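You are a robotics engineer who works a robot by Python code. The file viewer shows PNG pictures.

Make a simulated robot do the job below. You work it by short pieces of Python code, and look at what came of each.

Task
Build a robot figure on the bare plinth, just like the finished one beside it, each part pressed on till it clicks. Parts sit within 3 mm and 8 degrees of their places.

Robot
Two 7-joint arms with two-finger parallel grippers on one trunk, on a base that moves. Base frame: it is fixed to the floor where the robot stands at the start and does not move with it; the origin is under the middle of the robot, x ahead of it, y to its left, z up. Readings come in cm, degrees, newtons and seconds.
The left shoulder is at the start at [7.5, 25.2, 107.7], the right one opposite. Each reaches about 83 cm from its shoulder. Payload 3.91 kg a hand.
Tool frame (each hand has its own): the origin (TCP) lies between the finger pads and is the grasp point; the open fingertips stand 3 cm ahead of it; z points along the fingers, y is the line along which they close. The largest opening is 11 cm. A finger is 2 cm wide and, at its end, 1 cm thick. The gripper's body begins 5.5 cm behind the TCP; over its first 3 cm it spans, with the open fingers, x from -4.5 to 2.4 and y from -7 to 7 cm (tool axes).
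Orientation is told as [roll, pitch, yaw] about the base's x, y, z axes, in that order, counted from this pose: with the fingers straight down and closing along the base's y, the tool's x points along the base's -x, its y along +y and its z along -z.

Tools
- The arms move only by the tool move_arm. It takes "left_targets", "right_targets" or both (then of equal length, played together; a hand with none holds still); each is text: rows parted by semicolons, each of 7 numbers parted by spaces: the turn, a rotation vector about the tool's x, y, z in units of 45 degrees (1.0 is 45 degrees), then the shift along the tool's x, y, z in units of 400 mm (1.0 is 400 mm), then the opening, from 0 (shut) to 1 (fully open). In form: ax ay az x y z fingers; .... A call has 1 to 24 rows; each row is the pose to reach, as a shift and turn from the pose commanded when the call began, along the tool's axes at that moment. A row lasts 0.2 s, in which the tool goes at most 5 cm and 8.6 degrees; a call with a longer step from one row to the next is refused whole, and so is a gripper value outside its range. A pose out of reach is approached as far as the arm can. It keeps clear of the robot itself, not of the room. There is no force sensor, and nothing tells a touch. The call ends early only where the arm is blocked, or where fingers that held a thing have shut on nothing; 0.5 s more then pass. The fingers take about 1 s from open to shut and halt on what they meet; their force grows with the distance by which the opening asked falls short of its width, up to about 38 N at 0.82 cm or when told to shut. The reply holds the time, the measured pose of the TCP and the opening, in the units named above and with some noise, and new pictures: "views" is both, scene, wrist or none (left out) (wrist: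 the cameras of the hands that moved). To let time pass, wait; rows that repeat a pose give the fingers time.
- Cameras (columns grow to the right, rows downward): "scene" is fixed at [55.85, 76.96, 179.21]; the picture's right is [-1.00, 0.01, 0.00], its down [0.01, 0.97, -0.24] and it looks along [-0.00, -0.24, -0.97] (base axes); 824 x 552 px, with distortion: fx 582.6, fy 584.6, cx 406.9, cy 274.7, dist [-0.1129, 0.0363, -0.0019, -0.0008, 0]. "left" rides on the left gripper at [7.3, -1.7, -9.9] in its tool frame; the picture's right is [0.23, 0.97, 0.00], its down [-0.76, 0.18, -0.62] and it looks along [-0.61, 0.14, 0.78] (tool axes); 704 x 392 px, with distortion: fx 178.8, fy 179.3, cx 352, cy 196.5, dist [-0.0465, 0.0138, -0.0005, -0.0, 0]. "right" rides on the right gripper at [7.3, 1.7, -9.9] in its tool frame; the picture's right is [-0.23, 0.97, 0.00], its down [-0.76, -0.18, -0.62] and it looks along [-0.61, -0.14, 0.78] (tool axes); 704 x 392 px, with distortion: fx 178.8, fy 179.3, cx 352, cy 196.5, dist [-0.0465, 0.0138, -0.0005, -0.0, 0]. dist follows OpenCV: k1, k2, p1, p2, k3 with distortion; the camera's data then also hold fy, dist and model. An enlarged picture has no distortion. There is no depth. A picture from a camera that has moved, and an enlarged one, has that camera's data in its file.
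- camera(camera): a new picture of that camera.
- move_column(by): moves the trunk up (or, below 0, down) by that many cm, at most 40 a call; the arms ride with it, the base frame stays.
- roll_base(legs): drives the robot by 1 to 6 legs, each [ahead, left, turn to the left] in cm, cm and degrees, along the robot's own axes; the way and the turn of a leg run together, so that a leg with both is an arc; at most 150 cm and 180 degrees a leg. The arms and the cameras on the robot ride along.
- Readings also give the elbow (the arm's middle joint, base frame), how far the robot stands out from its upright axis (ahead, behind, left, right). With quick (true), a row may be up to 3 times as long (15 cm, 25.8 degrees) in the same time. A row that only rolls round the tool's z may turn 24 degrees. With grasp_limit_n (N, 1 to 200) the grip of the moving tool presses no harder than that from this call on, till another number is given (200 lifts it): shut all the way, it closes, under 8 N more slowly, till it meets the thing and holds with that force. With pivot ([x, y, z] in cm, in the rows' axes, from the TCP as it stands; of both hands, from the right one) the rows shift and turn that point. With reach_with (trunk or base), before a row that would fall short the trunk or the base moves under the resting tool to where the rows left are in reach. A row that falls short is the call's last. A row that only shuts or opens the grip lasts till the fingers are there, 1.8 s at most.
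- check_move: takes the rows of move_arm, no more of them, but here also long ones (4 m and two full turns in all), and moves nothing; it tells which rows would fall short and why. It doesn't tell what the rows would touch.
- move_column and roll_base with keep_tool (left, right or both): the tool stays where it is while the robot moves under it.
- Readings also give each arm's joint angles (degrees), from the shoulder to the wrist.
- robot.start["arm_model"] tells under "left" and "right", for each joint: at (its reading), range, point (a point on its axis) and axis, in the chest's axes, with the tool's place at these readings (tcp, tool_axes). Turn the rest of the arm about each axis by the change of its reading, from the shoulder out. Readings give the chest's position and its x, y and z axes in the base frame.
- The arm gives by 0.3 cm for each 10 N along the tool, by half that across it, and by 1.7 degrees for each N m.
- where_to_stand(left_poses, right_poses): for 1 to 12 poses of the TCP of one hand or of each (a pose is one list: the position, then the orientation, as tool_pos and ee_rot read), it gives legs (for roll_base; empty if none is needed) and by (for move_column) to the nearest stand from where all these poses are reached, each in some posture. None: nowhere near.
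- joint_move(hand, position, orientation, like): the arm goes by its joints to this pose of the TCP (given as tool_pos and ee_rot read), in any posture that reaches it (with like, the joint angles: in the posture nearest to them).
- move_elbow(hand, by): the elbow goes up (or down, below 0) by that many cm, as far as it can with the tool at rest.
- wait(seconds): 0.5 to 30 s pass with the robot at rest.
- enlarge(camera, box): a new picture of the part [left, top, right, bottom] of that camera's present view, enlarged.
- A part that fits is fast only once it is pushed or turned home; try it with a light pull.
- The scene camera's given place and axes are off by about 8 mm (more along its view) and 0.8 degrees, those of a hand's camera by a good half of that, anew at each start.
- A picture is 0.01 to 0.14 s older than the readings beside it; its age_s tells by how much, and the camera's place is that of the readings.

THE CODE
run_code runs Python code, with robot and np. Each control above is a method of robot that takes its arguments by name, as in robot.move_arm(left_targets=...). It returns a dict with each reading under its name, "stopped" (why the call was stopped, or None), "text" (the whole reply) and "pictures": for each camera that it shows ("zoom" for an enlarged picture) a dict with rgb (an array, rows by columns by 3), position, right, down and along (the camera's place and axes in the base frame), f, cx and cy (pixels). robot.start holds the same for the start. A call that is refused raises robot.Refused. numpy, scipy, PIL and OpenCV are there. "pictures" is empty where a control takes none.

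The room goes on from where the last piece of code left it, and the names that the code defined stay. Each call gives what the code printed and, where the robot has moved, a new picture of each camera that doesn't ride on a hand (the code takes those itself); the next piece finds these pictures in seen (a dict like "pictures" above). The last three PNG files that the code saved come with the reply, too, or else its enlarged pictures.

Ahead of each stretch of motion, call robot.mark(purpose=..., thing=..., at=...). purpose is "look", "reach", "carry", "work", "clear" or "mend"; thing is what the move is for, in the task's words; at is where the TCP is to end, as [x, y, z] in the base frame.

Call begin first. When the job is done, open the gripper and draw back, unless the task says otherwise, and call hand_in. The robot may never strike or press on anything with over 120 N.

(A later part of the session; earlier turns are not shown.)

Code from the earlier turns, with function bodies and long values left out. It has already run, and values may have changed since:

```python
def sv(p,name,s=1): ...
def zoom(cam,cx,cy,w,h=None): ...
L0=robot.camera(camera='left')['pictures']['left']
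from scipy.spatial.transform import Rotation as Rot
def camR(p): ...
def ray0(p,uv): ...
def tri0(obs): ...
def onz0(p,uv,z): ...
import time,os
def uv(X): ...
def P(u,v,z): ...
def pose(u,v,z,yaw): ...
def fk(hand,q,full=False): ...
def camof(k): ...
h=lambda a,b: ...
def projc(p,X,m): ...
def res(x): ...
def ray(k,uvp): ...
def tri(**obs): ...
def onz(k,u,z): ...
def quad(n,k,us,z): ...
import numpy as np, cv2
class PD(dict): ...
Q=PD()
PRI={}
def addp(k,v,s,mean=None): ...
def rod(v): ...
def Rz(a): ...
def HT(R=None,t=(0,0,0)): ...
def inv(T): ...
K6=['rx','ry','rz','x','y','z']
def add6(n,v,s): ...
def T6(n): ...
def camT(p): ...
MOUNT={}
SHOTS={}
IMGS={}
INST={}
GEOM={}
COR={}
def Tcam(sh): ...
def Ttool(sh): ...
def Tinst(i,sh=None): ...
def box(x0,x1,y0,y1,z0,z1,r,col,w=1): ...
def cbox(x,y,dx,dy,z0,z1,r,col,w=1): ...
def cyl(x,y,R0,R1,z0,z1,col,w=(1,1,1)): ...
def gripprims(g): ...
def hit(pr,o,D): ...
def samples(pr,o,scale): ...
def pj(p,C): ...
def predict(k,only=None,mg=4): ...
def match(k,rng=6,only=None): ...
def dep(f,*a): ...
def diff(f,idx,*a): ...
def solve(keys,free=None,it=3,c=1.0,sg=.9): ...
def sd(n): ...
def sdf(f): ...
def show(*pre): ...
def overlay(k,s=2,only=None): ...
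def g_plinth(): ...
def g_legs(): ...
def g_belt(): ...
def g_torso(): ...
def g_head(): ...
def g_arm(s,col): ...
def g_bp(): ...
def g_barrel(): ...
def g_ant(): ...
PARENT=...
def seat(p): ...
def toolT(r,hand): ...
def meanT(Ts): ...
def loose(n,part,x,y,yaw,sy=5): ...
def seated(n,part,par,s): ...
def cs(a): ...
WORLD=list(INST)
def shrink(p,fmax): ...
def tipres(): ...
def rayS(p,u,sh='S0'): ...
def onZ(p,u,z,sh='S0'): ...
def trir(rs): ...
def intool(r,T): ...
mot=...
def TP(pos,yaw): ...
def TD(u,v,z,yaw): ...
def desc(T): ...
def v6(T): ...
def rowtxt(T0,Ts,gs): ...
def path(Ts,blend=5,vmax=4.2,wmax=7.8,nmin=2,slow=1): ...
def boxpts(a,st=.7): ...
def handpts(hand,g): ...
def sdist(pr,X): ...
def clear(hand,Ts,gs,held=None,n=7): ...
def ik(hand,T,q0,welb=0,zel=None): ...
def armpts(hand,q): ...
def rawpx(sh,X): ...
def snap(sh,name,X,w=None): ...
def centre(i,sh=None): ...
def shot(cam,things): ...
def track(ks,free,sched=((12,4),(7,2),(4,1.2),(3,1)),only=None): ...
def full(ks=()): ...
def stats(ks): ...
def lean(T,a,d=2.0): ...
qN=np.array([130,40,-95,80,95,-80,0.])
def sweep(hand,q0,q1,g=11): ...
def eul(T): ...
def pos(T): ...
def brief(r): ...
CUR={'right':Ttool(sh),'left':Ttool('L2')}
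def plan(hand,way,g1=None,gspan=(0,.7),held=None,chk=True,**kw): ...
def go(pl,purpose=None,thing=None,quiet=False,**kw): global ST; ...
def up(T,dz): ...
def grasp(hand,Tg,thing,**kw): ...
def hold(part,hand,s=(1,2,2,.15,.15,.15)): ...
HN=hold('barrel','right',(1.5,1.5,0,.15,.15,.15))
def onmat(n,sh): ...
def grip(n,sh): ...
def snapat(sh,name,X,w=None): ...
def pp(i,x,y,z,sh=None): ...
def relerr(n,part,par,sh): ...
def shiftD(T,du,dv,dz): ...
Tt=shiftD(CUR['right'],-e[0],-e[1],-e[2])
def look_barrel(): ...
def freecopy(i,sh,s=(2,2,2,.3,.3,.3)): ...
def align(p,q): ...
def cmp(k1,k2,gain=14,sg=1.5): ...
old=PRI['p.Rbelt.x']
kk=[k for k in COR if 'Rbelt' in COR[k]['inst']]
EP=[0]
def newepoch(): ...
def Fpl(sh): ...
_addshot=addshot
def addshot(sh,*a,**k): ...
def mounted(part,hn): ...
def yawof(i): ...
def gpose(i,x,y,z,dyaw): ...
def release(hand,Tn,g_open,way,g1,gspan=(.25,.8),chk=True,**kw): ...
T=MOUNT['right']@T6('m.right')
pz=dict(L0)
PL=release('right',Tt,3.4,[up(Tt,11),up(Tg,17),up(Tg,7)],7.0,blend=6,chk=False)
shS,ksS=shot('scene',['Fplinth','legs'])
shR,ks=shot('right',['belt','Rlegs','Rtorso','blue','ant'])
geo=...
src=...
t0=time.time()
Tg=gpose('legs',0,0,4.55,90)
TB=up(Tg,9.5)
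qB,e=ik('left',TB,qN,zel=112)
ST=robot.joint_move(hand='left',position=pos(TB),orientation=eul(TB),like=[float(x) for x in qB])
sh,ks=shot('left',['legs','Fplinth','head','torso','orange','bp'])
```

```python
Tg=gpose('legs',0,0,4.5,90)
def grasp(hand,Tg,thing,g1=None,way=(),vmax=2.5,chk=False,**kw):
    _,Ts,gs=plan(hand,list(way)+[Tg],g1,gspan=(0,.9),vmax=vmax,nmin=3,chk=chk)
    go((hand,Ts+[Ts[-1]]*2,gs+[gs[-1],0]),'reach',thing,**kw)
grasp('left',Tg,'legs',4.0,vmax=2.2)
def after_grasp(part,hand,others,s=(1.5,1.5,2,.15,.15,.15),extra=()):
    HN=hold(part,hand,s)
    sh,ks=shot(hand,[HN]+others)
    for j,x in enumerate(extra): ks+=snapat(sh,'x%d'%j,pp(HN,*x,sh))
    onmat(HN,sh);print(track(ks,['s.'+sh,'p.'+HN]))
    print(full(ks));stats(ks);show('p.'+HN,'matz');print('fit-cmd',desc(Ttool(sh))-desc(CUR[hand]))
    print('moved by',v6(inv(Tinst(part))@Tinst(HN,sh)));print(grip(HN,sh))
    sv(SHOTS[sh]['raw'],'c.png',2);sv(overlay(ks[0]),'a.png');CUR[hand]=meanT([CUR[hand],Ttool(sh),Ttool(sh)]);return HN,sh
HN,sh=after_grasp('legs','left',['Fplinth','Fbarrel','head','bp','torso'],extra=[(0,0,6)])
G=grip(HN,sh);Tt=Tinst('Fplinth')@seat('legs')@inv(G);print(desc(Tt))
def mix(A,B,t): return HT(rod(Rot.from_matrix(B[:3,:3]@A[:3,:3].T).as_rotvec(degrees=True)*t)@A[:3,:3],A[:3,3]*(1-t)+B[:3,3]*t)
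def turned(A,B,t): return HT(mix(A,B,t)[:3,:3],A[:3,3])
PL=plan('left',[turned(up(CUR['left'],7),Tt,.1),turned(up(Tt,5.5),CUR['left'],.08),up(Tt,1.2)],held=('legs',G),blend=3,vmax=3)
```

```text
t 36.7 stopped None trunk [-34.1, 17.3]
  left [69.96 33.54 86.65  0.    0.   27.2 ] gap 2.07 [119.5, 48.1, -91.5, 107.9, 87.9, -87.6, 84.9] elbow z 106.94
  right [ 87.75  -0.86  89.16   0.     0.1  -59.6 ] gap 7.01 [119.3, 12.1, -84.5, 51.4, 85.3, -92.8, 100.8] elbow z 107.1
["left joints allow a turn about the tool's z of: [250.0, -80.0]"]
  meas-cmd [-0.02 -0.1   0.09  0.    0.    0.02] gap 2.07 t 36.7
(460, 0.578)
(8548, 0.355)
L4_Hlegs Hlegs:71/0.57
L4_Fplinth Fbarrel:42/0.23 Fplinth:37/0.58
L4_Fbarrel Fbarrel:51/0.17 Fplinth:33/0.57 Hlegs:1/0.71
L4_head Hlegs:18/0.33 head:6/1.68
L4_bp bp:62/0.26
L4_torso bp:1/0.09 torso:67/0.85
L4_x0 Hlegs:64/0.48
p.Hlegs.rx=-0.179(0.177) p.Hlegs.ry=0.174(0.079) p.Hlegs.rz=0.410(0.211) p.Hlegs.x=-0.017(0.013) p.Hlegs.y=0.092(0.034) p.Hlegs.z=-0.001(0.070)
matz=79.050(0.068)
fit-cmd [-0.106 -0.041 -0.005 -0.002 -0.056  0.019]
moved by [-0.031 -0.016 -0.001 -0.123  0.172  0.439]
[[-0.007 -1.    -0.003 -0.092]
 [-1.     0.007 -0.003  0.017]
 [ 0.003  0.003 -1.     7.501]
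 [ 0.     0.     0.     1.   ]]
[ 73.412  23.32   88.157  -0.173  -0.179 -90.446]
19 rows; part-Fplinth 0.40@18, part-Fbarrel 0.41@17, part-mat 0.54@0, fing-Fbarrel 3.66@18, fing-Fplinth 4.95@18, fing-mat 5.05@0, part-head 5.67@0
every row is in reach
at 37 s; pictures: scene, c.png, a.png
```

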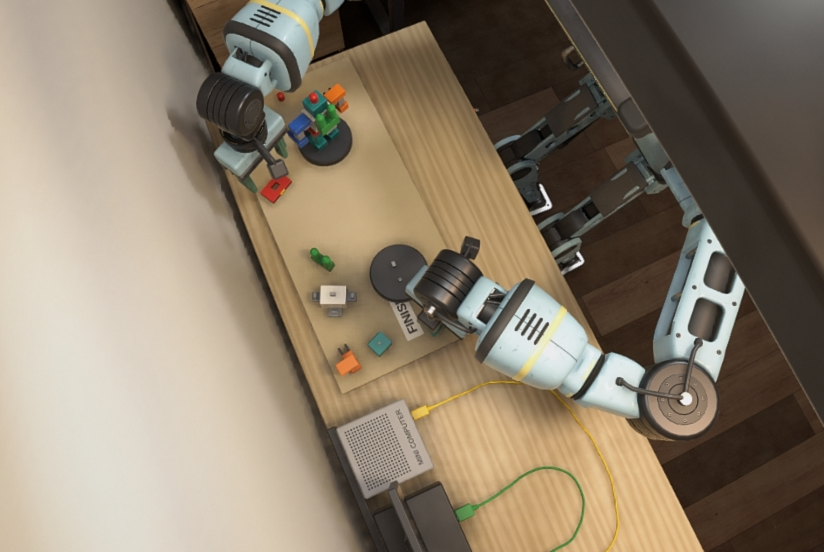

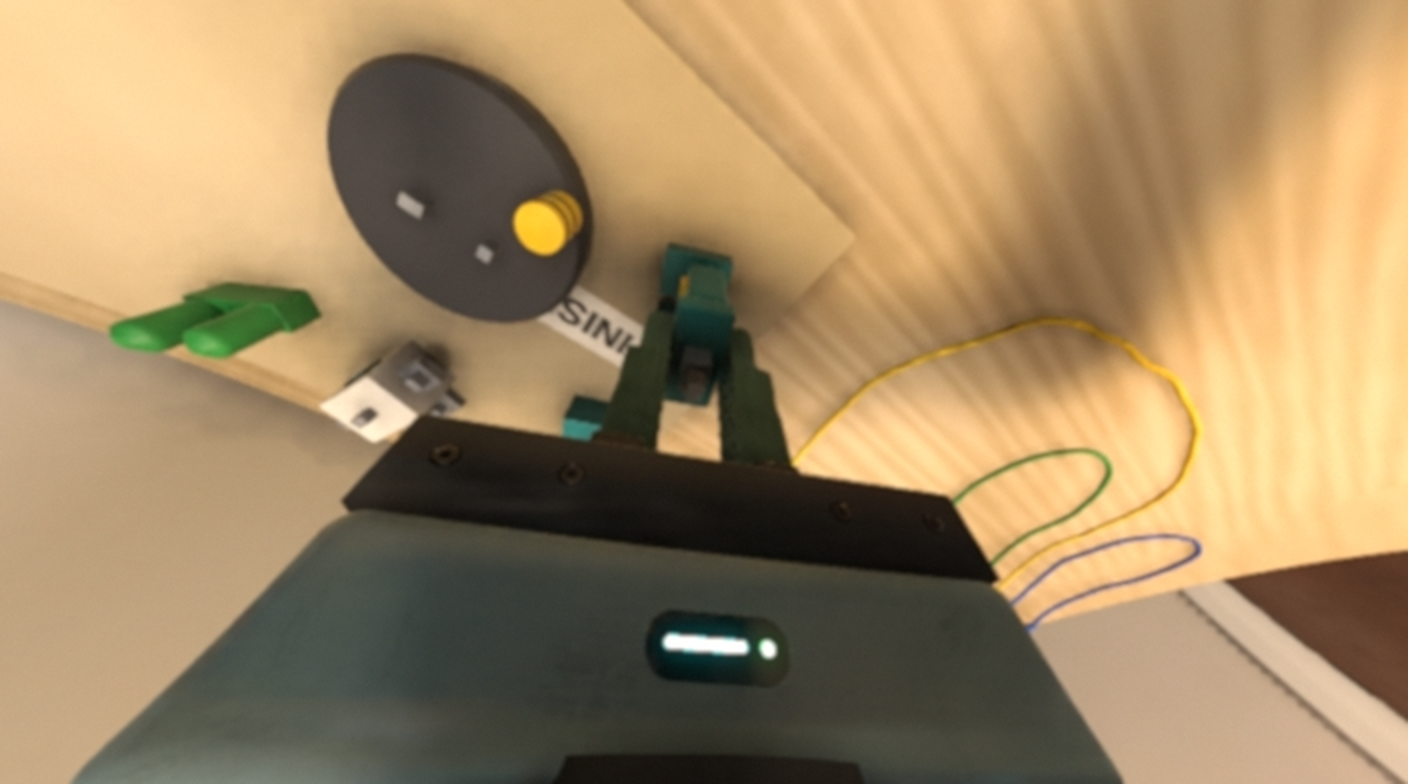

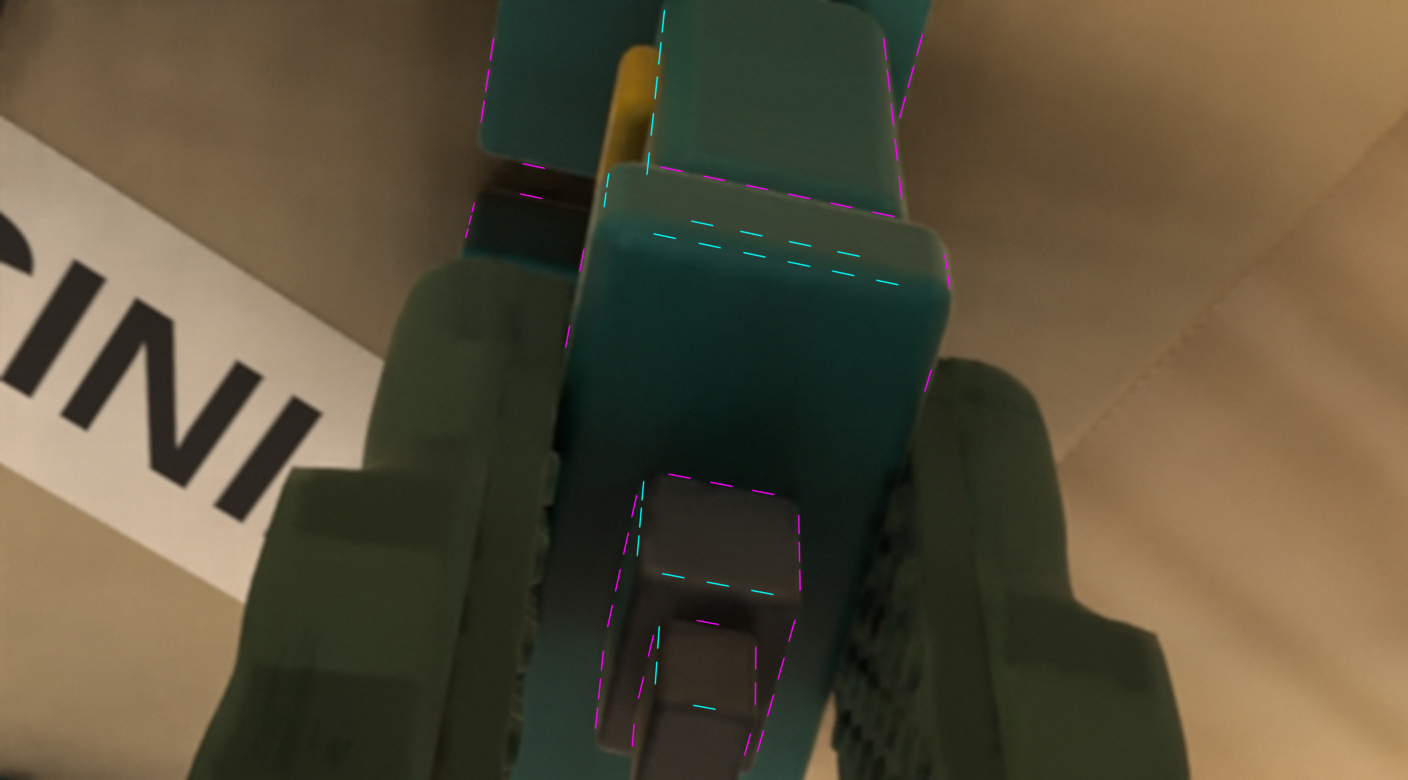

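```python
src=src.replace("            if Ln<=0: continue","            if Ln<=0 or (pr[3]<0 and ax!=2): continue").replace("out.append((A,tg,nn,sil,pr[3]))","out.append((A,tg,nn,sil,abs(pr[3])))")
exec(src[src.index('def samples'):src.index('EXTRA=[]')])
geo=geo.replace("q('fh')-.8,q('h0')+.7,.2,'teal',.6","q('fh')-.2,q('h0')+.2,.2,'teal',-.6").replace("q('fh')-.7,q('z0')+.7,.12,'grey2',.7","q('fh')-.12,q('z0')+.12,.14,'grey2',-.7");exec(geo)
for k in list(COR): match(k,3.5)
ks=snapat(sh,'x1',pp(HN,0,-2,0,sh));match(ks[0],5);print(full(ks))
G=grip(HN,sh);Tt=Tinst('Fplinth')@seat('legs')@inv(G);print(desc(Tt))
PL=plan('left',[turned(up(CUR['left'],7),Tt,.2),up(Tt,5.5),up(Tt,1.15)],held=('legs',G),blend=[3,2],vmax=3,chk=False)
print(clear('left',PL[1],[2.07]*30,('legs',G)))
go(PL,'carry','legs')
def look(hand,HN,part,pts,others=(),free=(),show_=(0,)):
    sh,ks=shot(hand,list(others));k2=[]
    for j,(i,*x) in enumerate(pts): k2+=snapat(sh,'x%d'%j,pp(i,*x,sh))
    ks=k2+ks;track(ks,['s.'+sh]+list(free));print(full(ks));stats(ks);print('fit-cmd',desc(Ttool(sh))-desc(CUR[hand]))
    e=relerr(HN,part,'F'+PARENT[part],sh)
    for j,nm in zip(show_,'abc'): sv(overlay(ks[j]),nm+'.png')
    return sh,e
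LP=[(HN,0,-2,0),(HN,0,0,5),('Fplinth',-3,-2,1.6),('Fplinth',3,-2,1.6)]
sh,e=look('left',HN,'legs',LP,['head','torso','bp','orange'],show_=(0,1))
```

```text
(8649, 0.36)
[ 73.412  23.318  88.162  -0.187  -0.058 -90.317]
part-Fplinth 0.35@18, part-mat 0.41@0, part-Fbarrel 0.43@17, fing-Fbarrel 3.62@18, fing-Fplinth 4.91@18, fing-mat 4.92@0, part-head 5.67@0
t 40.8 stopped None trunk [-34.1, 17.3]
  left [ 73.42  23.28  89.38  -0.1   -0.2  -90.3 ] gap 2.07 [120.9, 30.0, -88.3, 95.7, 89.9, -91.4, -26.9] elbow z 107.46
  right [ 87.74  -0.84  89.17   0.     0.   -59.6 ] gap 7.01 [119.4, 12.2, -84.4, 51.4, 85.4, -92.8, 100.9] elbow z 106.87
["left joints allow a turn about the tool's z of: [140.0, -200.0]"]
  meas-cmd [ 0.   -0.04  0.07  0.09 -0.14  0.02] gap 2.07 t 40.8
(9458, 0.364)
L5_x0 Fbarrel:32/0.14 Fplinth:39/0.38 Hlegs:60/0.84
L5_x1 Fplinth:15/0.34 Hlegs:64/0.60
L5_x2 Fbarrel:15/0.29 Fplinth:21/0.22 Hlegs:57/0.77 torso:25/0.53
L5_x3 Fbarrel:40/0.22 Fplinth:37/0.18 Hlegs:43/0.69
L5_head head:48/0.17 orange:17/0.14
L5_torso Fplinth:3/0.36 bp:13/0.63 torso:134/0.58
L5_bp bp:56/0.71 torso:18/0.28
L5_orange orange:72/0.32
fit-cmd [ 0.061 -0.068  0.016  0.104 -0.058 -0.04 ]
part-seat (u,v,z,ru,rv,rz) [ 0.083 -0.047  1.182 -0.143 -0.022 -0.201] sd [0.007 0.007 0.018 0.099 0.068 0.197]
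at 41 s; pictures: scene, a.png, b.png
```

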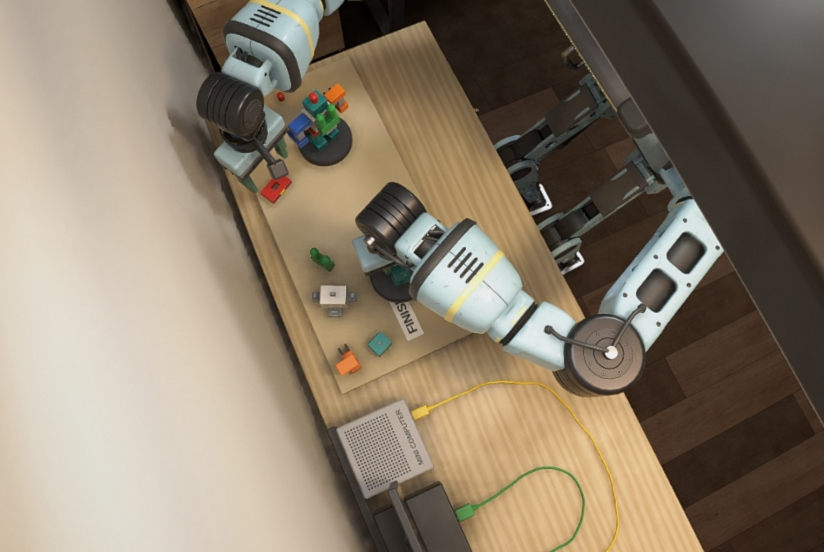

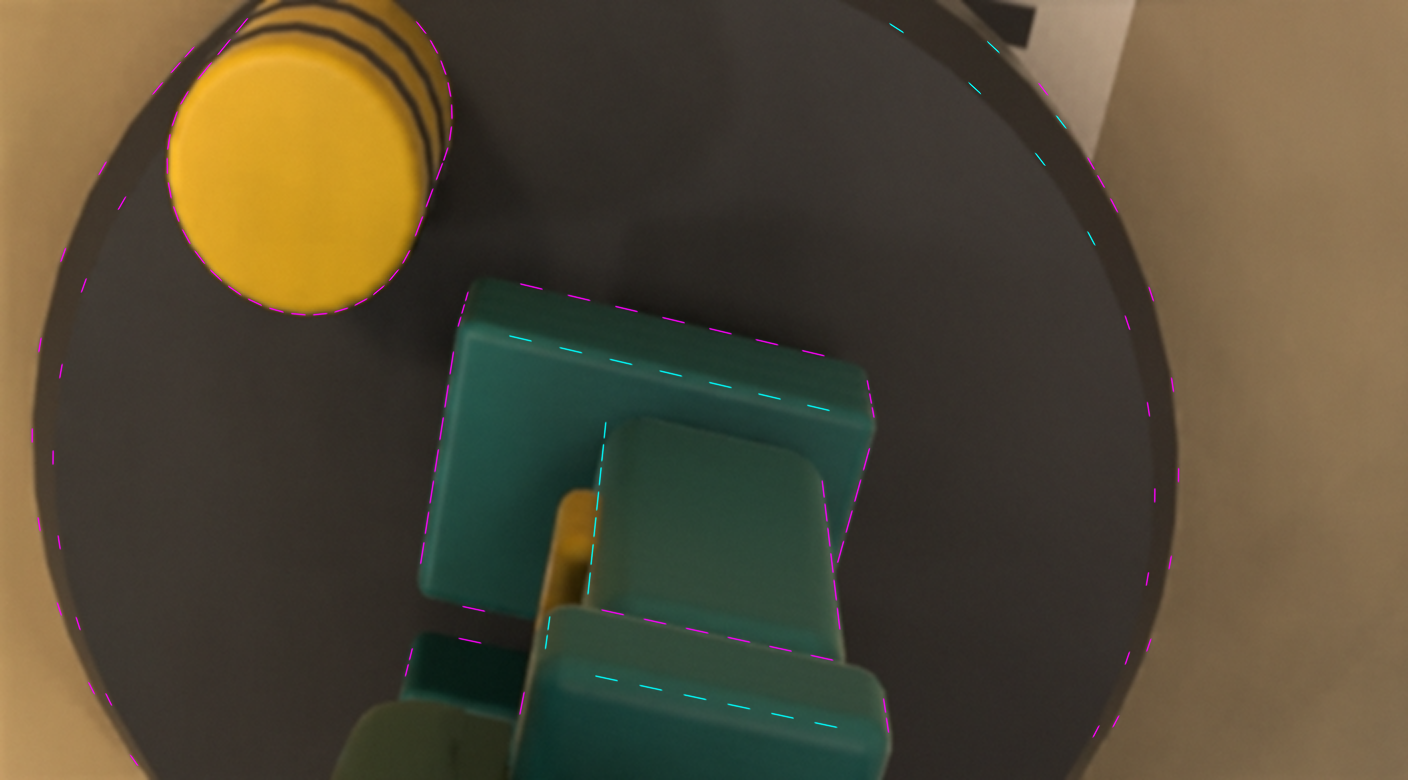

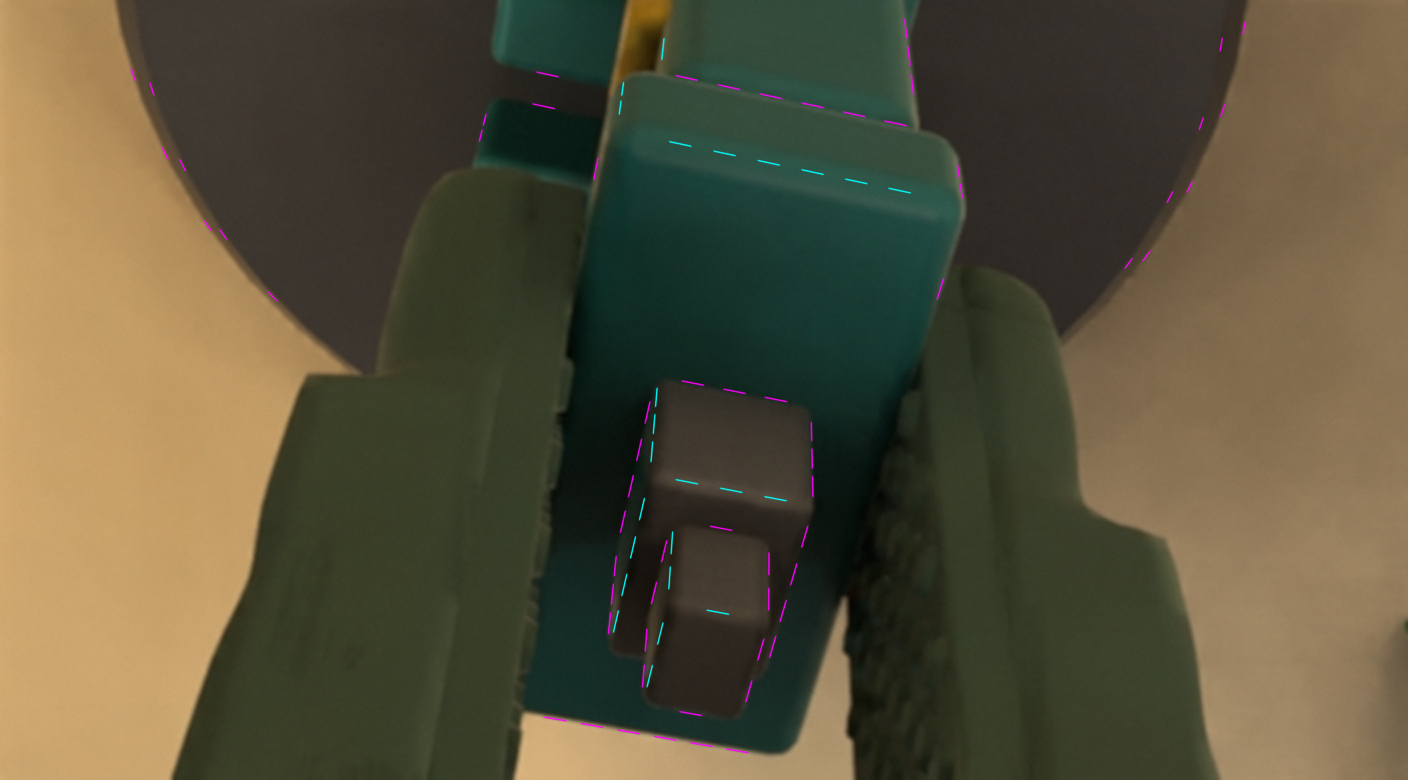

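```python
def seatpose(hand,HN,part,sh):
    CUR[hand]=Ttool(sh);A=Tinst('F'+PARENT[part],sh)@seat(part);B=Tinst(HN,sh)
    if part in('barrel','ant'): return HT(None,A[:3,3]-B[:3,3])@CUR[hand]
    rv=Rot.from_matrix(A[:3,:3]@B[:3,:3].T).as_rotvec(degrees=True)*[.5,.5,1]
    return HT(rod(rv)@B[:3,:3],A[:3,3])@inv(B)@CUR[hand]
def zmove(hand,Tt,zs,thing=None,purpose='work'):
    go((hand,[up(Tt,z) for z in zs],[0]*len(zs)),purpose if thing else None,thing,quiet=True)
    z=ST[hand+'_tool_pos'][2]-Tt[2,3];print('  cmd %.2f -> at %.2f'%(zs[-1],z));return z
Tt=seatpose('left',HN,'legs',sh)
z=zmove('left',Tt,(1.05,.85,.55,.25),'legs')
if z<.58: z=zmove('left',Tt,(.0,-.25,-.5),'legs')
shP,e=look('left',HN,'legs',LP,['head','torso'],show_=(0,))
```

```text
meas-cmd [ 0.17  0.08  0.05 -0.11 -0.16 -0.14] gap 2.07 t 42.1
  cmd 0.25 -> at 0.30
  meas-cmd [ 0.01 -0.02  0.44  0.09 -0.06 -0.14] gap 2.07 t 42.9
  cmd -0.50 -> at -0.06
(10114, 0.359)
L6_x0 Fbarrel:42/0.15 Fplinth:34/0.28 Hlegs:58/0.46
L6_x1 Fplinth:15/0.24 Hlegs:66/0.52
L6_x2 Fbarrel:15/0.48 Fplinth:20/0.21 Hlegs:57/0.42 torso:23/0.43
L6_x3 Fbarrel:43/0.20 Fplinth:30/0.27 Hlegs:51/0.49
L6_head head:49/0.16 orange:10/0.11
L6_torso bp:13/0.65 torso:130/0.41
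fit-cmd [-0.007 -0.006  0.504  0.127 -0.004 -0.146]
part-seat (u,v,z,ru,rv,rz) [ 0.007  0.003  0.02  -0.143 -0.071 -0.339] sd [0.007 0.007 0.017 0.093 0.064 0.188]
at 43 s; pictures: scene, a.png
```

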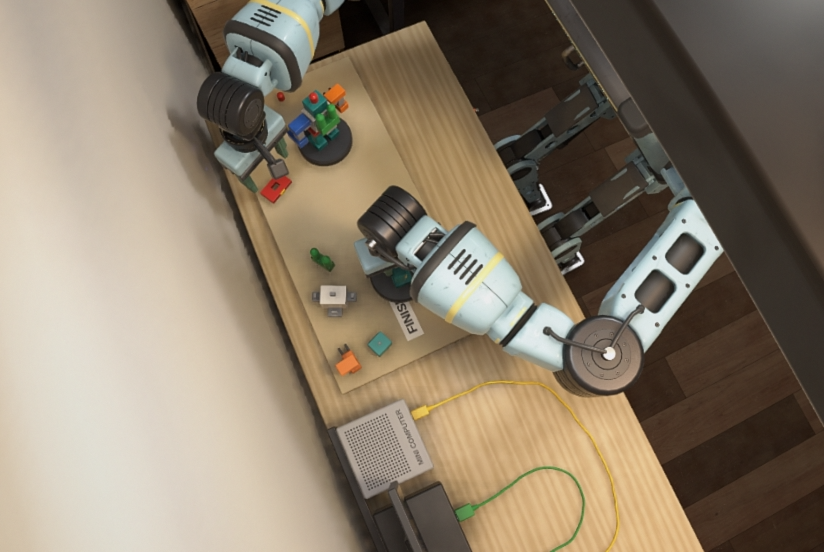

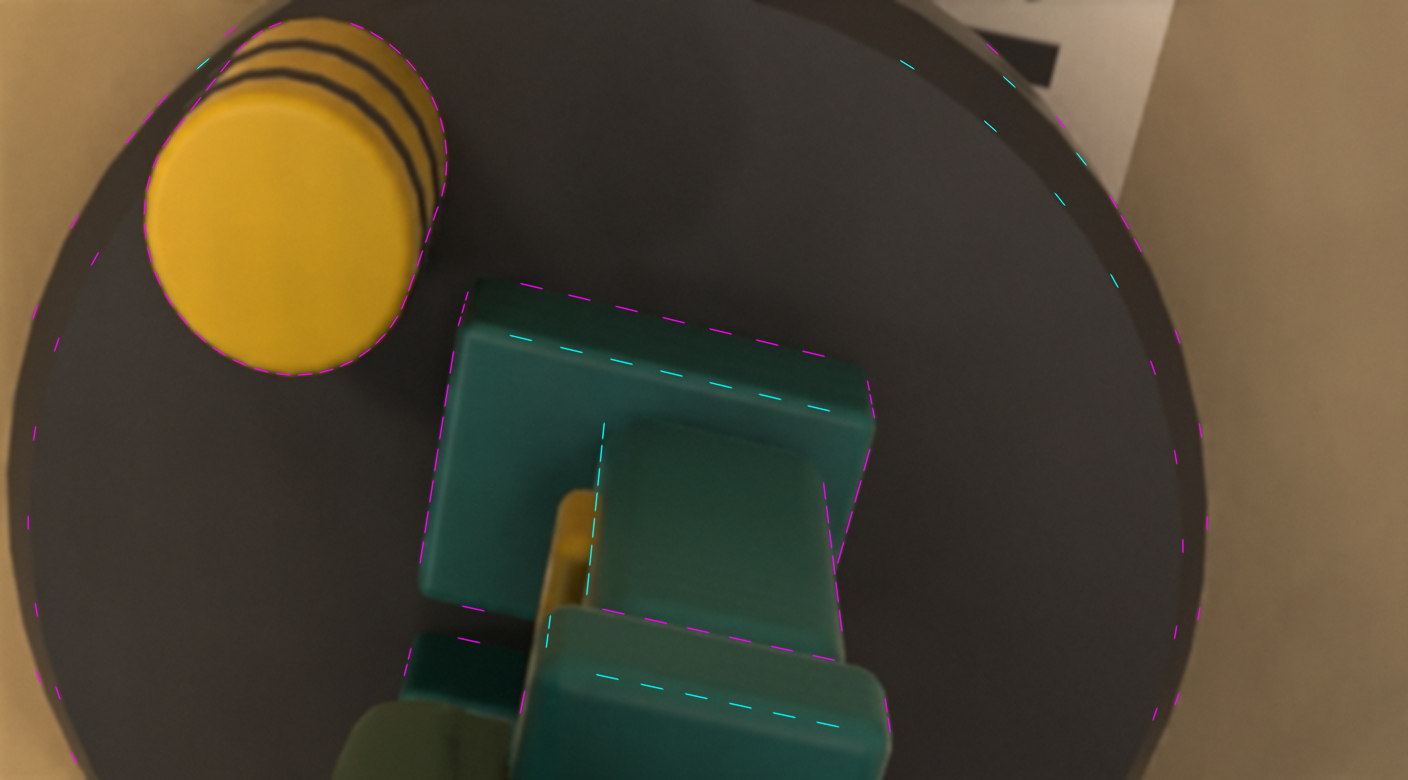

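```python
def pullcheck(hand,Tt,HN,shP,pts,zs=(-.15,.1,.25),gain=14):
    zmove(hand,Tt,zs)
    sh,ks=shot(hand,[])
    for j,(i,*x) in enumerate(pts): ks+=snapat(sh,'x%d'%j,pp(i,*x,sh))
    for j,nm in zip(range(len(ks)),'abc'): sv(cmp(shP+'_x%d'%j,ks[j],gain,1.2),nm+'.png',2)
    return sh
shU=pullcheck('left',Tt,HN,shP,LP[:3])
```

```text
meas-cmd [ 0.06  0.12 -0.06 -0.01 -0.06 -0.04] gap 2.07 t 44.0
  cmd 0.25 -> at 0.19
at 44 s; pictures: scene, a.png, b.png, c.png
```

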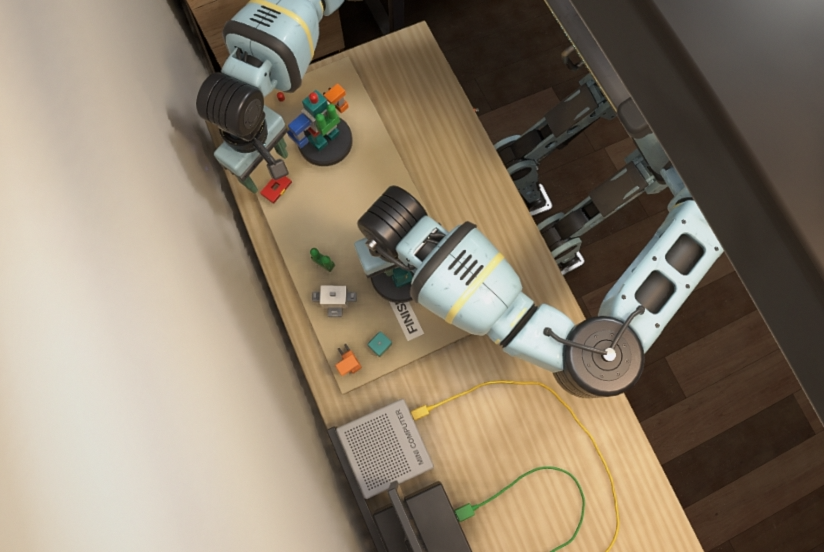

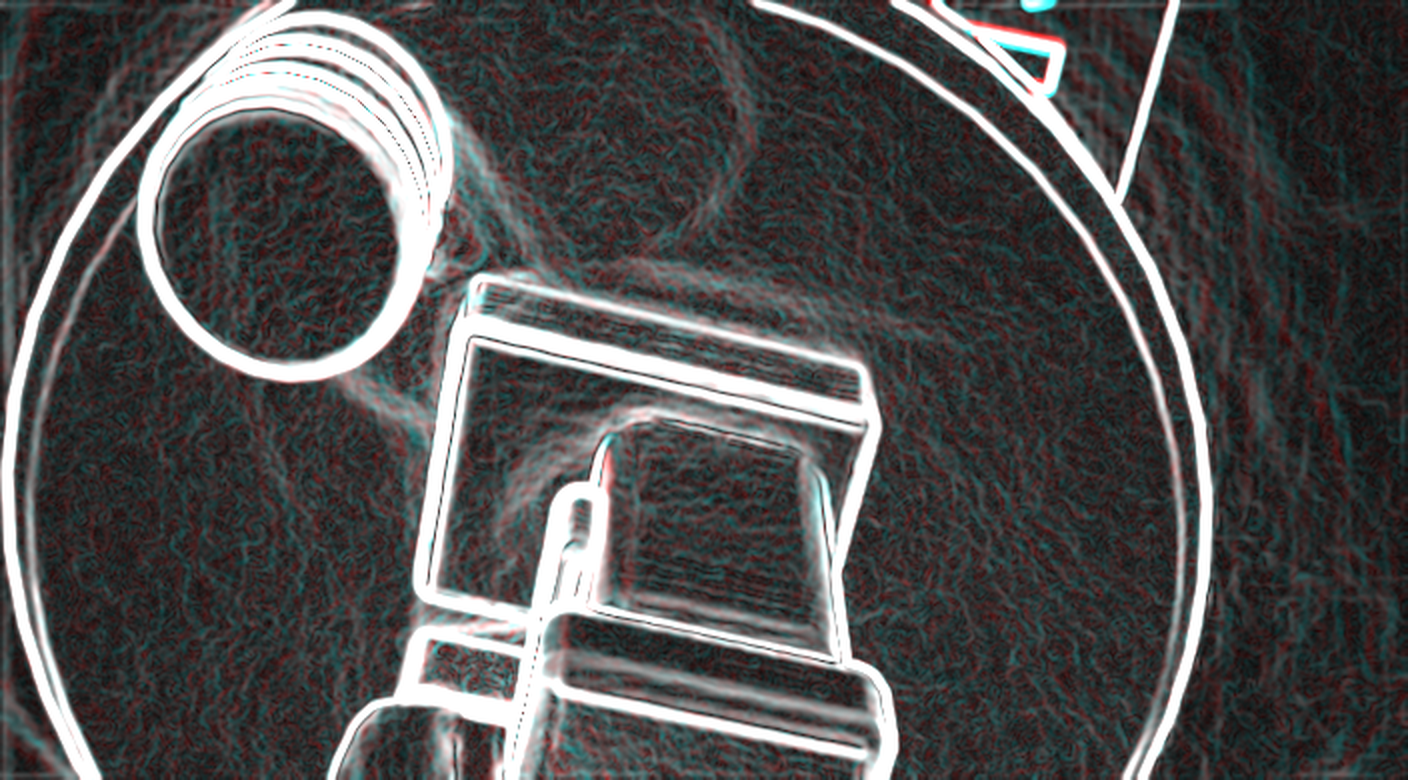

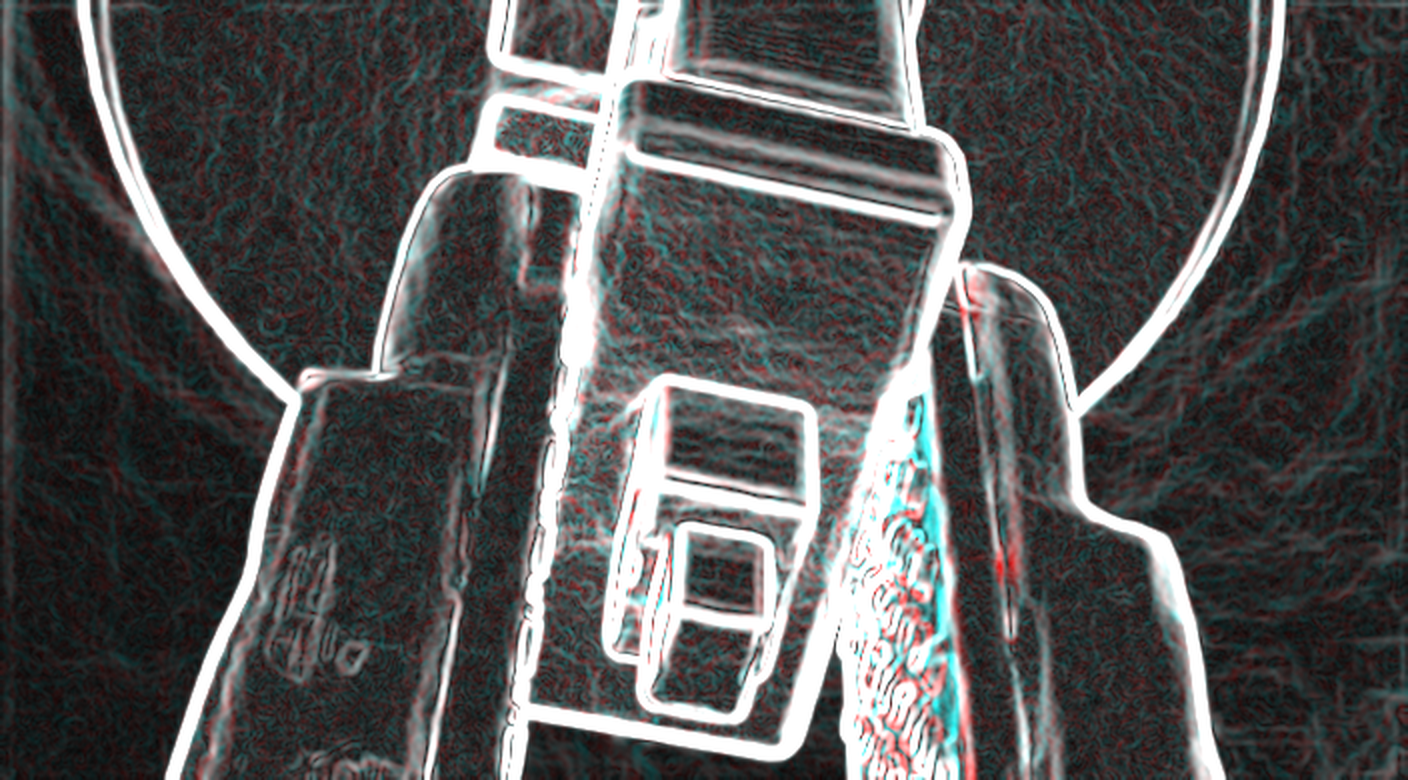

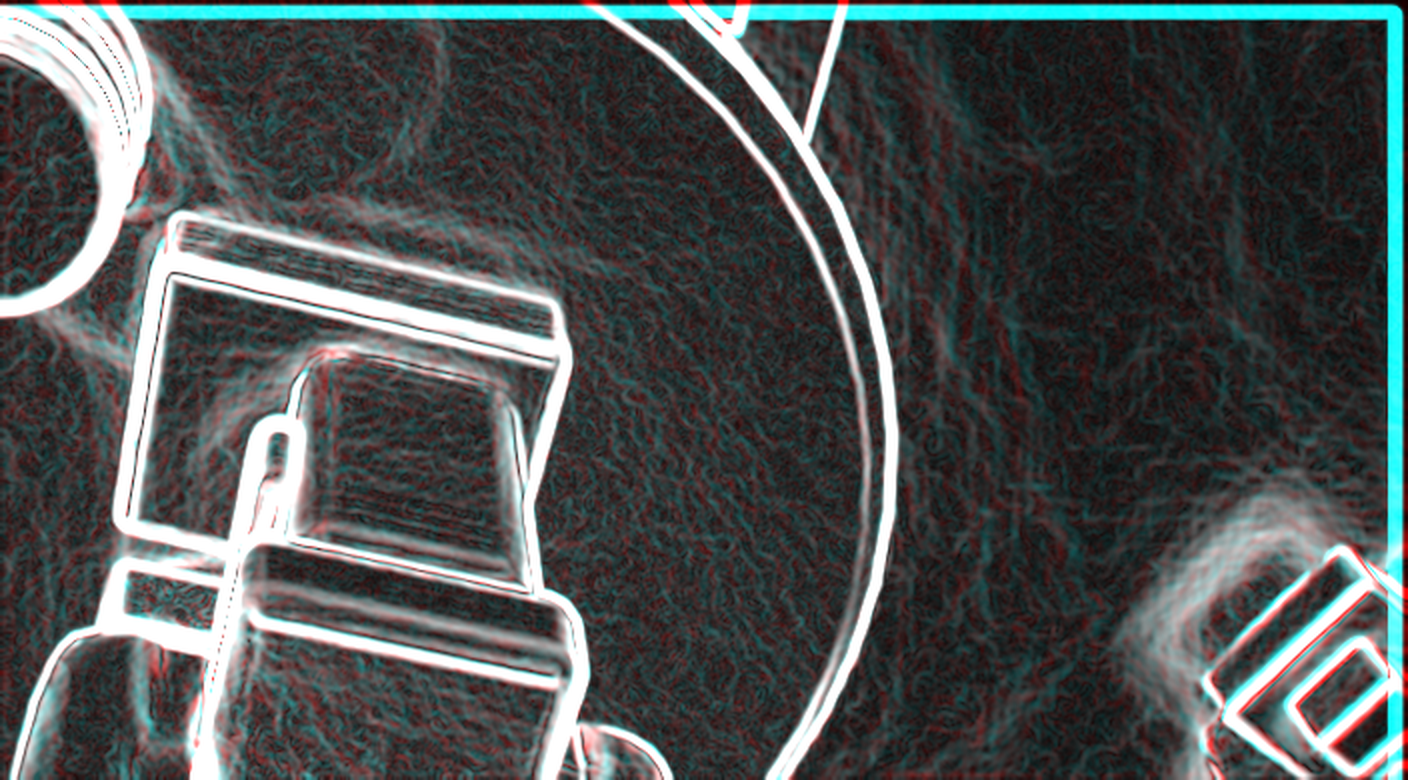

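```python
def pullfit(hand,HN,part,shP,shU,others):
    ks=[k for k in IMGS if IMGS[k]['shot']==shU]+[k for k in [snap(shU,i,centre(i,shU)) for i in others] if k]
    ks=list(dict.fromkeys(ks));inst=SHOTS[shU]['inst']
    stat=[i for i in inst if i[0] not in 'FH']
    print('static',track(ks,['s.'+shU],only=stat),'hand moved',Rz(-23.3)@(Ttool(shU)-Ttool(shP))[:3,3])
    # figure (without the held part) as one rigid body, relative to the hand, in both shots
    out=[]
    for s_ in (shP,shU):
        L=SHOTS[s_]['inst'];old=list(L);add6('q.fig',np.zeros(6),[1,1,1,.5,.5,.5]);A=inv(Ttool(shP))@Tinst('F'+PARENT[part],shP)@seat(part);fs=[]
        for i in old:
            if i[0]=='F':
                rel=inv(Ttool(shP)@A)@Tinst(i,shP);INST['T'+i]=(INST[i][0],lambda sh,rel=rel,A=A:Ttool(sh)@A@T6('q.fig')@rel,True);L[L.index(i)]='T'+i;fs.append('T'+i)
        kk=[k.replace(shU,s_) for k in ks if '_x' in k];sav={k:COR.get(k) for k in kk}
        r=track(kk,['q.fig'],only=fs);out.append(np.array([Q['q.fig.'+k] for k in K6]));L[:]=old
        for k in kk:
            COR.pop(k,None)
            if sav[k] is not None: COR[k]=sav[k]
    print('figure against hand, change (rx,ry,rz,x,y,z):',out[1]-out[0],'sd z %.3f'%sd('q.fig.z'),r)
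    for k in ks: COR.pop(k,None)
pullfit('left',HN,'legs',shP,shU,['head','torso','bp','orange'])
```

```text
static (368, 0.374) hand moved [-0.004  0.055  0.144]
figure against hand, change (rx,ry,rz,x,y,z): [ 0.05   0.042  0.022  0.    -0.001 -0.002] sd z 0.013 (124, 0.229)
at 44 s; pictures: 214_zoom.png, 215_zoom.png, 216_zoom.png
```

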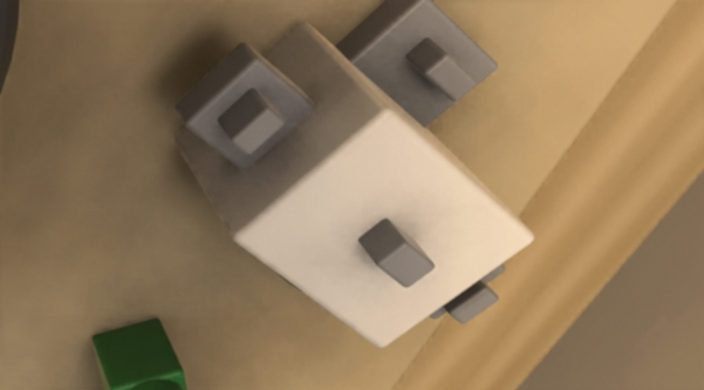

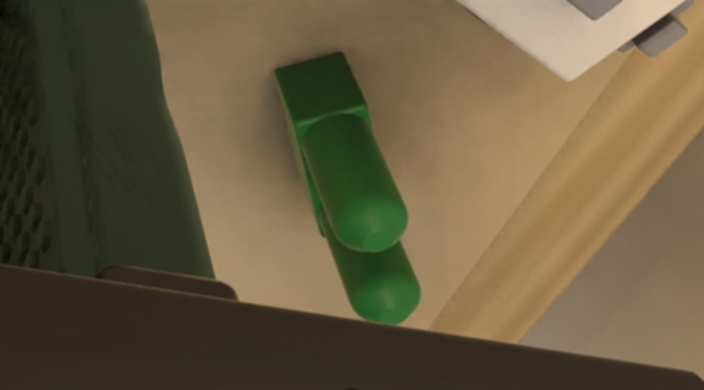

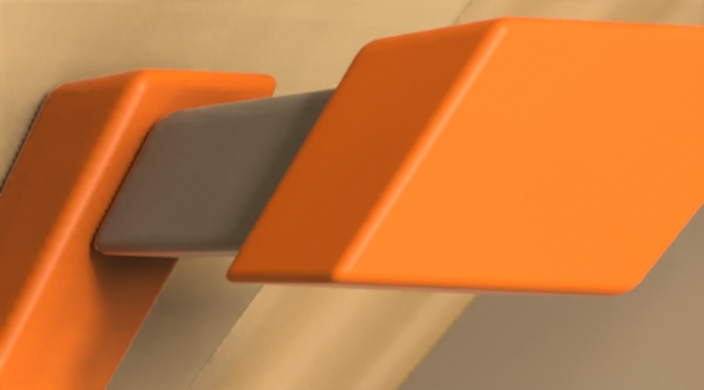

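```python
mounted('legs',HN)
TW=TD(78,41,96,-62)
PL=release('left',up(Tt,-.03),4.0,[up(Tt,7),TW],5.2,blend=3,chk=False)
print(clear('left',PL[1][2:],PL[2][2:]))
go(PL,'clear','legs')
def survey(hand,things):
    shS,ksS=shot('scene',['Fplinth']);track(ksS,['e%d.'%EP[0]])
    sh,ks=shot(hand,things);track(ks,['s.'+sh]);print(full(ks+ksS));stats(ks+ksS);show('e%d.'%EP[0],'p.'+[i for i in WORLD if i[0]=='F'][-1])
    print('fit-cmd',desc(Ttool(sh))-desc(CUR[hand]));CUR[hand]=meanT([CUR[hand],Ttool(sh),Ttool(sh)])
    sv(overlay(ksS[0],1.5),'a.png');sv(overlay(ks[0]),'b.png');return sh
sh=survey('left',['Flegs','Fplinth','torso','bp','orange','head'])
Tg=gpose('belt',0,0,.2,180)
PL=plan('right',[Tg],6.8,vmax=2.2)
```

```text
fing-Flegs 0.89@0, fing-Fbarrel 2.44@0, body-Flegs 2.55@0, fing-Fplinth 4.04@0, fing-torso 5.94@0, fing-mat 6.07@0, body-Fbarrel 8.16@0
t 46.9 stopped None trunk [-34.1, 17.3]
  left [ 78.18  41.13  95.92  -0.2   -0.2  -62.1 ] gap 5.17 [127.0, 45.3, -86.2, 83.5, 93.4, -98.2, -25.8] elbow z 110.56
  right [ 87.64  -0.94  89.21   0.     0.1  -59.6 ] gap 7.01 [119.4, 12.2, -84.4, 51.5, 85.4, -92.9, 100.9] elbow z 106.77
["left joints allow a turn about the tool's z of: [140.0, -200.0]"]
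  meas-cmd [ 0.18  0.13 -0.08 -0.2  -0.2  -0.1 ] gap 5.17 t 46.9
(10767, 0.353)
L8_Flegs Fbarrel:11/0.33 Flegs:29/0.17 Fplinth:10/0.29 torso:1/0.17
L8_Fplinth Fbarrel:31/0.49 Flegs:28/0.26 Fplinth:40/0.37 torso:12/0.46
L8_torso orange:20/0.48 torso:36/0.39
L8_bp torso:24/0.46
L8_orange head:37/0.24 orange:56/0.34 torso:28/0.60
L8_head Fplinth:2/0.29 head:43/0.16 orange:51/0.42
S2_Fplinth Fbarrel:24/0.16 Flegs:65/0.27 Fplinth:57/0.19 torso:48/0.56
e2.x=57.768(0.018) e2.y=50.224(0.015) e2.a=203.332(0.208)
p.Flegs.rx=0.057(0.162) p.Flegs.ry=-0.005(0.095) p.Flegs.rz=-0.387(0.242) p.Flegs.x=-0.003(0.009) p.Flegs.y=0.009(0.018) p.Flegs.z=0.003(0.020)
fit-cmd [ 0.086  0.093 -0.025 -0.198 -0.177 -0.117]
6 rows; fing-mat 0.20@5, fing-belt 0.70@4, body-wall 0.98@5, body-Rblue 1.08@5, fing-Rblue 1.95@0, wrist-Rblue 2.36@5, fing-wall 2.38@0
every row is in reach
at 47 s; pictures: scene, a.png, b.png
```

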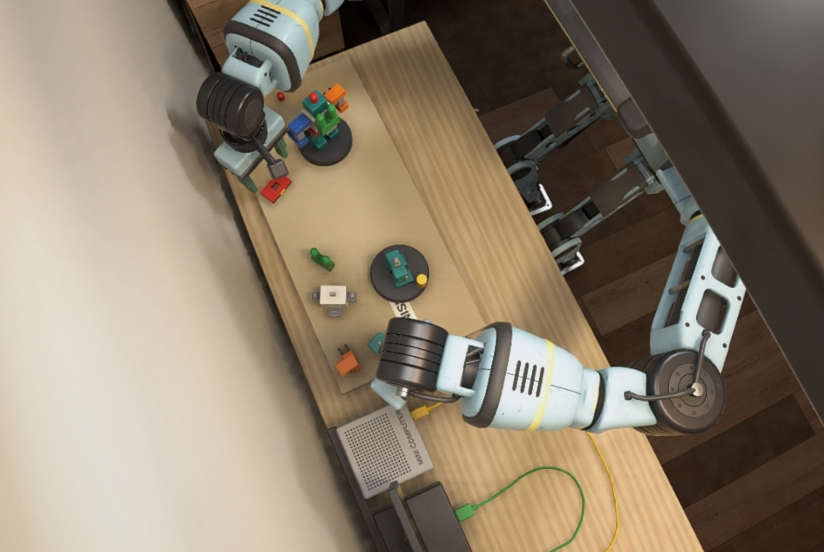

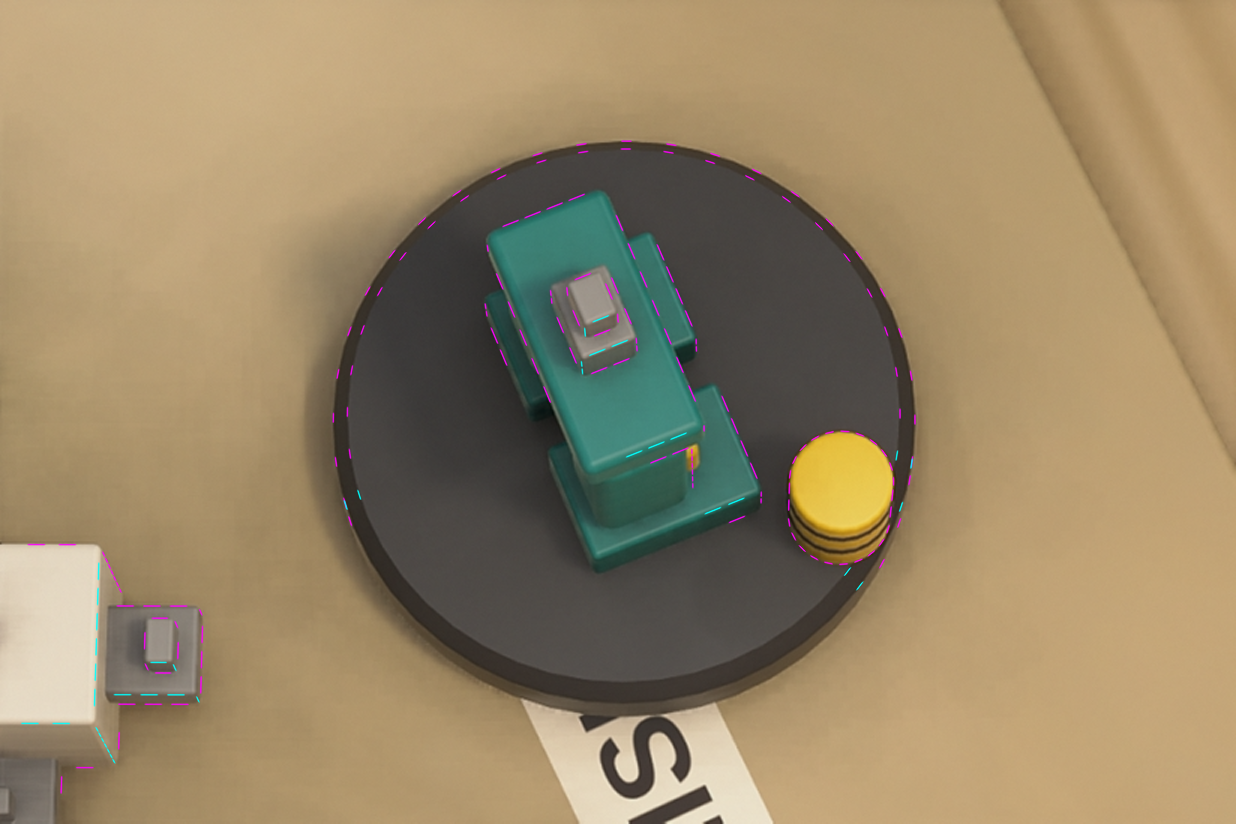

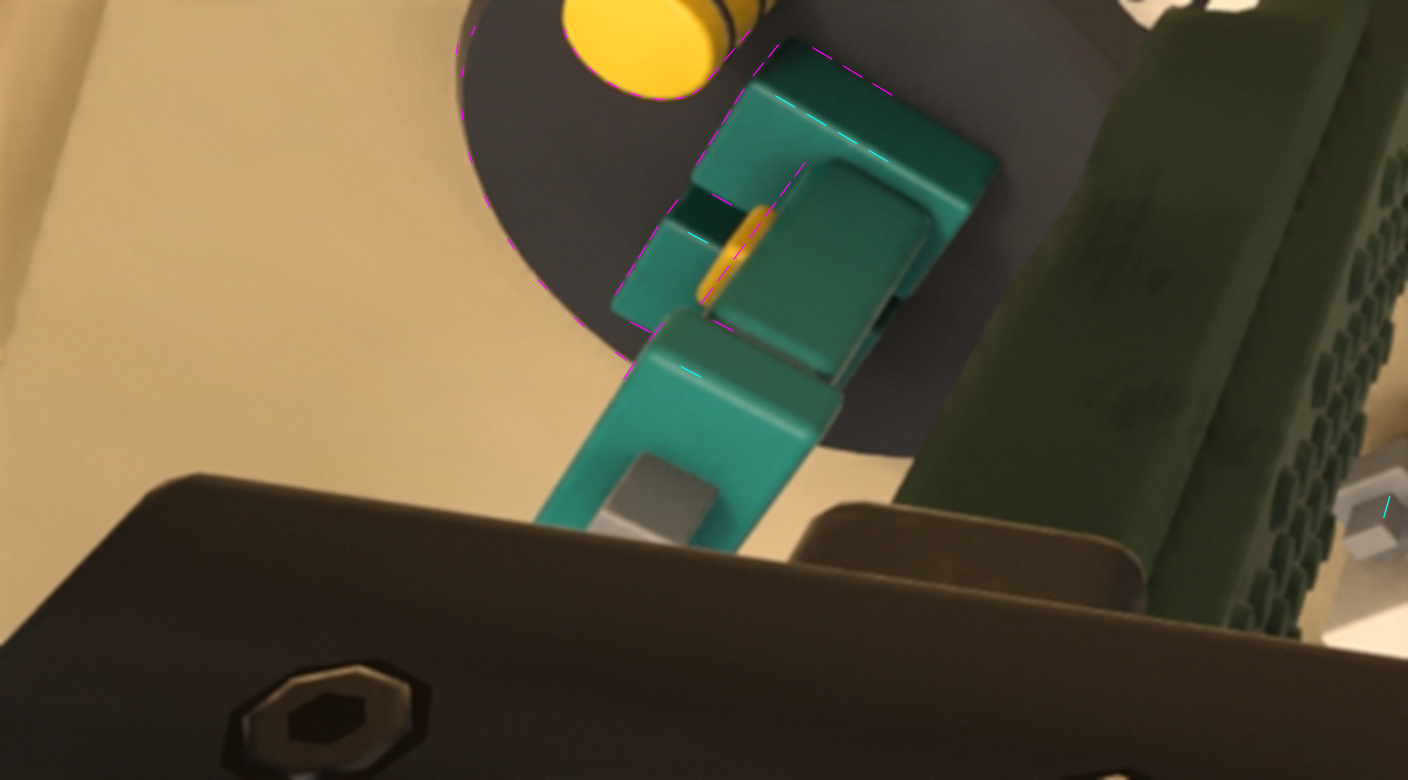

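```python
pz=zoom('scene',510,375,280,186)
T_,pts=armpts('left',np.array(ST['left_joint angles']));pts=pts+(toolT(ST,'left')-T_)[:3,3]
ax=(pts[4]-pts[5]);ax/=np.linalg.norm(ax);Ci=inv(Tcam('S0'));im=pz['rgb'].copy()
side=np.cross(ax,Tcam('S0')[:3,3]-pts[5]);side/=np.linalg.norm(side)
for s_ in range(0,30,3):
    for r_ in (-6,-5,-4,0,4,5,6):
        q=pj(pz,(Ci@np.r_[pts[5]+ax*s_+side*r_,1])[:3]);cv2.circle(im,(int(q[0]),int(q[1])),2,(255,0,0),-1)
sv(im,'a.png',1.6)
def foreclear(hand,T,zel):
    q,e=ik(hand,T,np.array(ST[hand+'_joint angles']),zel=zel);_,pts=armpts(hand,q);ax=pts[4]-pts[5];ax/=np.linalg.norm(ax)
    a=np.cross(ax,[0,0,1.]);a/=np.linalg.norm(a);b=np.cross(ax,a)
    X=np.array([pts[5]+ax*s_+np.interp(s_,[0,6.9,7,11,15,19,30],[4.6,4.6,5.9,5.9,5.2,4.4,4.5])*(np.cos(t)*a+np.sin(t)*b) for s_ in np.arange(0,30,.5) for t in np.linspace(0,6.28,60)])
    o=[]
    for i in WORLD:
        if i[0]=='H': continue
        M=inv(Tinst(i));o.append((round(min(sdist(pr,X@M[:3,:3].T+M[:3,3]).min() for pr in GEOM[INST[i][0]]()),2),i))
    return sorted(o)[:2]
for ze in (100,103.5,108): print(ze,foreclear('right',Tg,ze))
```

```text
100 [(np.float64(-0.1), 'Rant'), (np.float64(0.79), 'Rhead')]
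103.5 [(np.float64(1.23), 'Rant'), (np.float64(2.32), 'Rhead')]
108 [(np.float64(2.94), 'Rant'), (np.float64(4.06), 'Rhead')]
at 47 s; pictures: a.png
```

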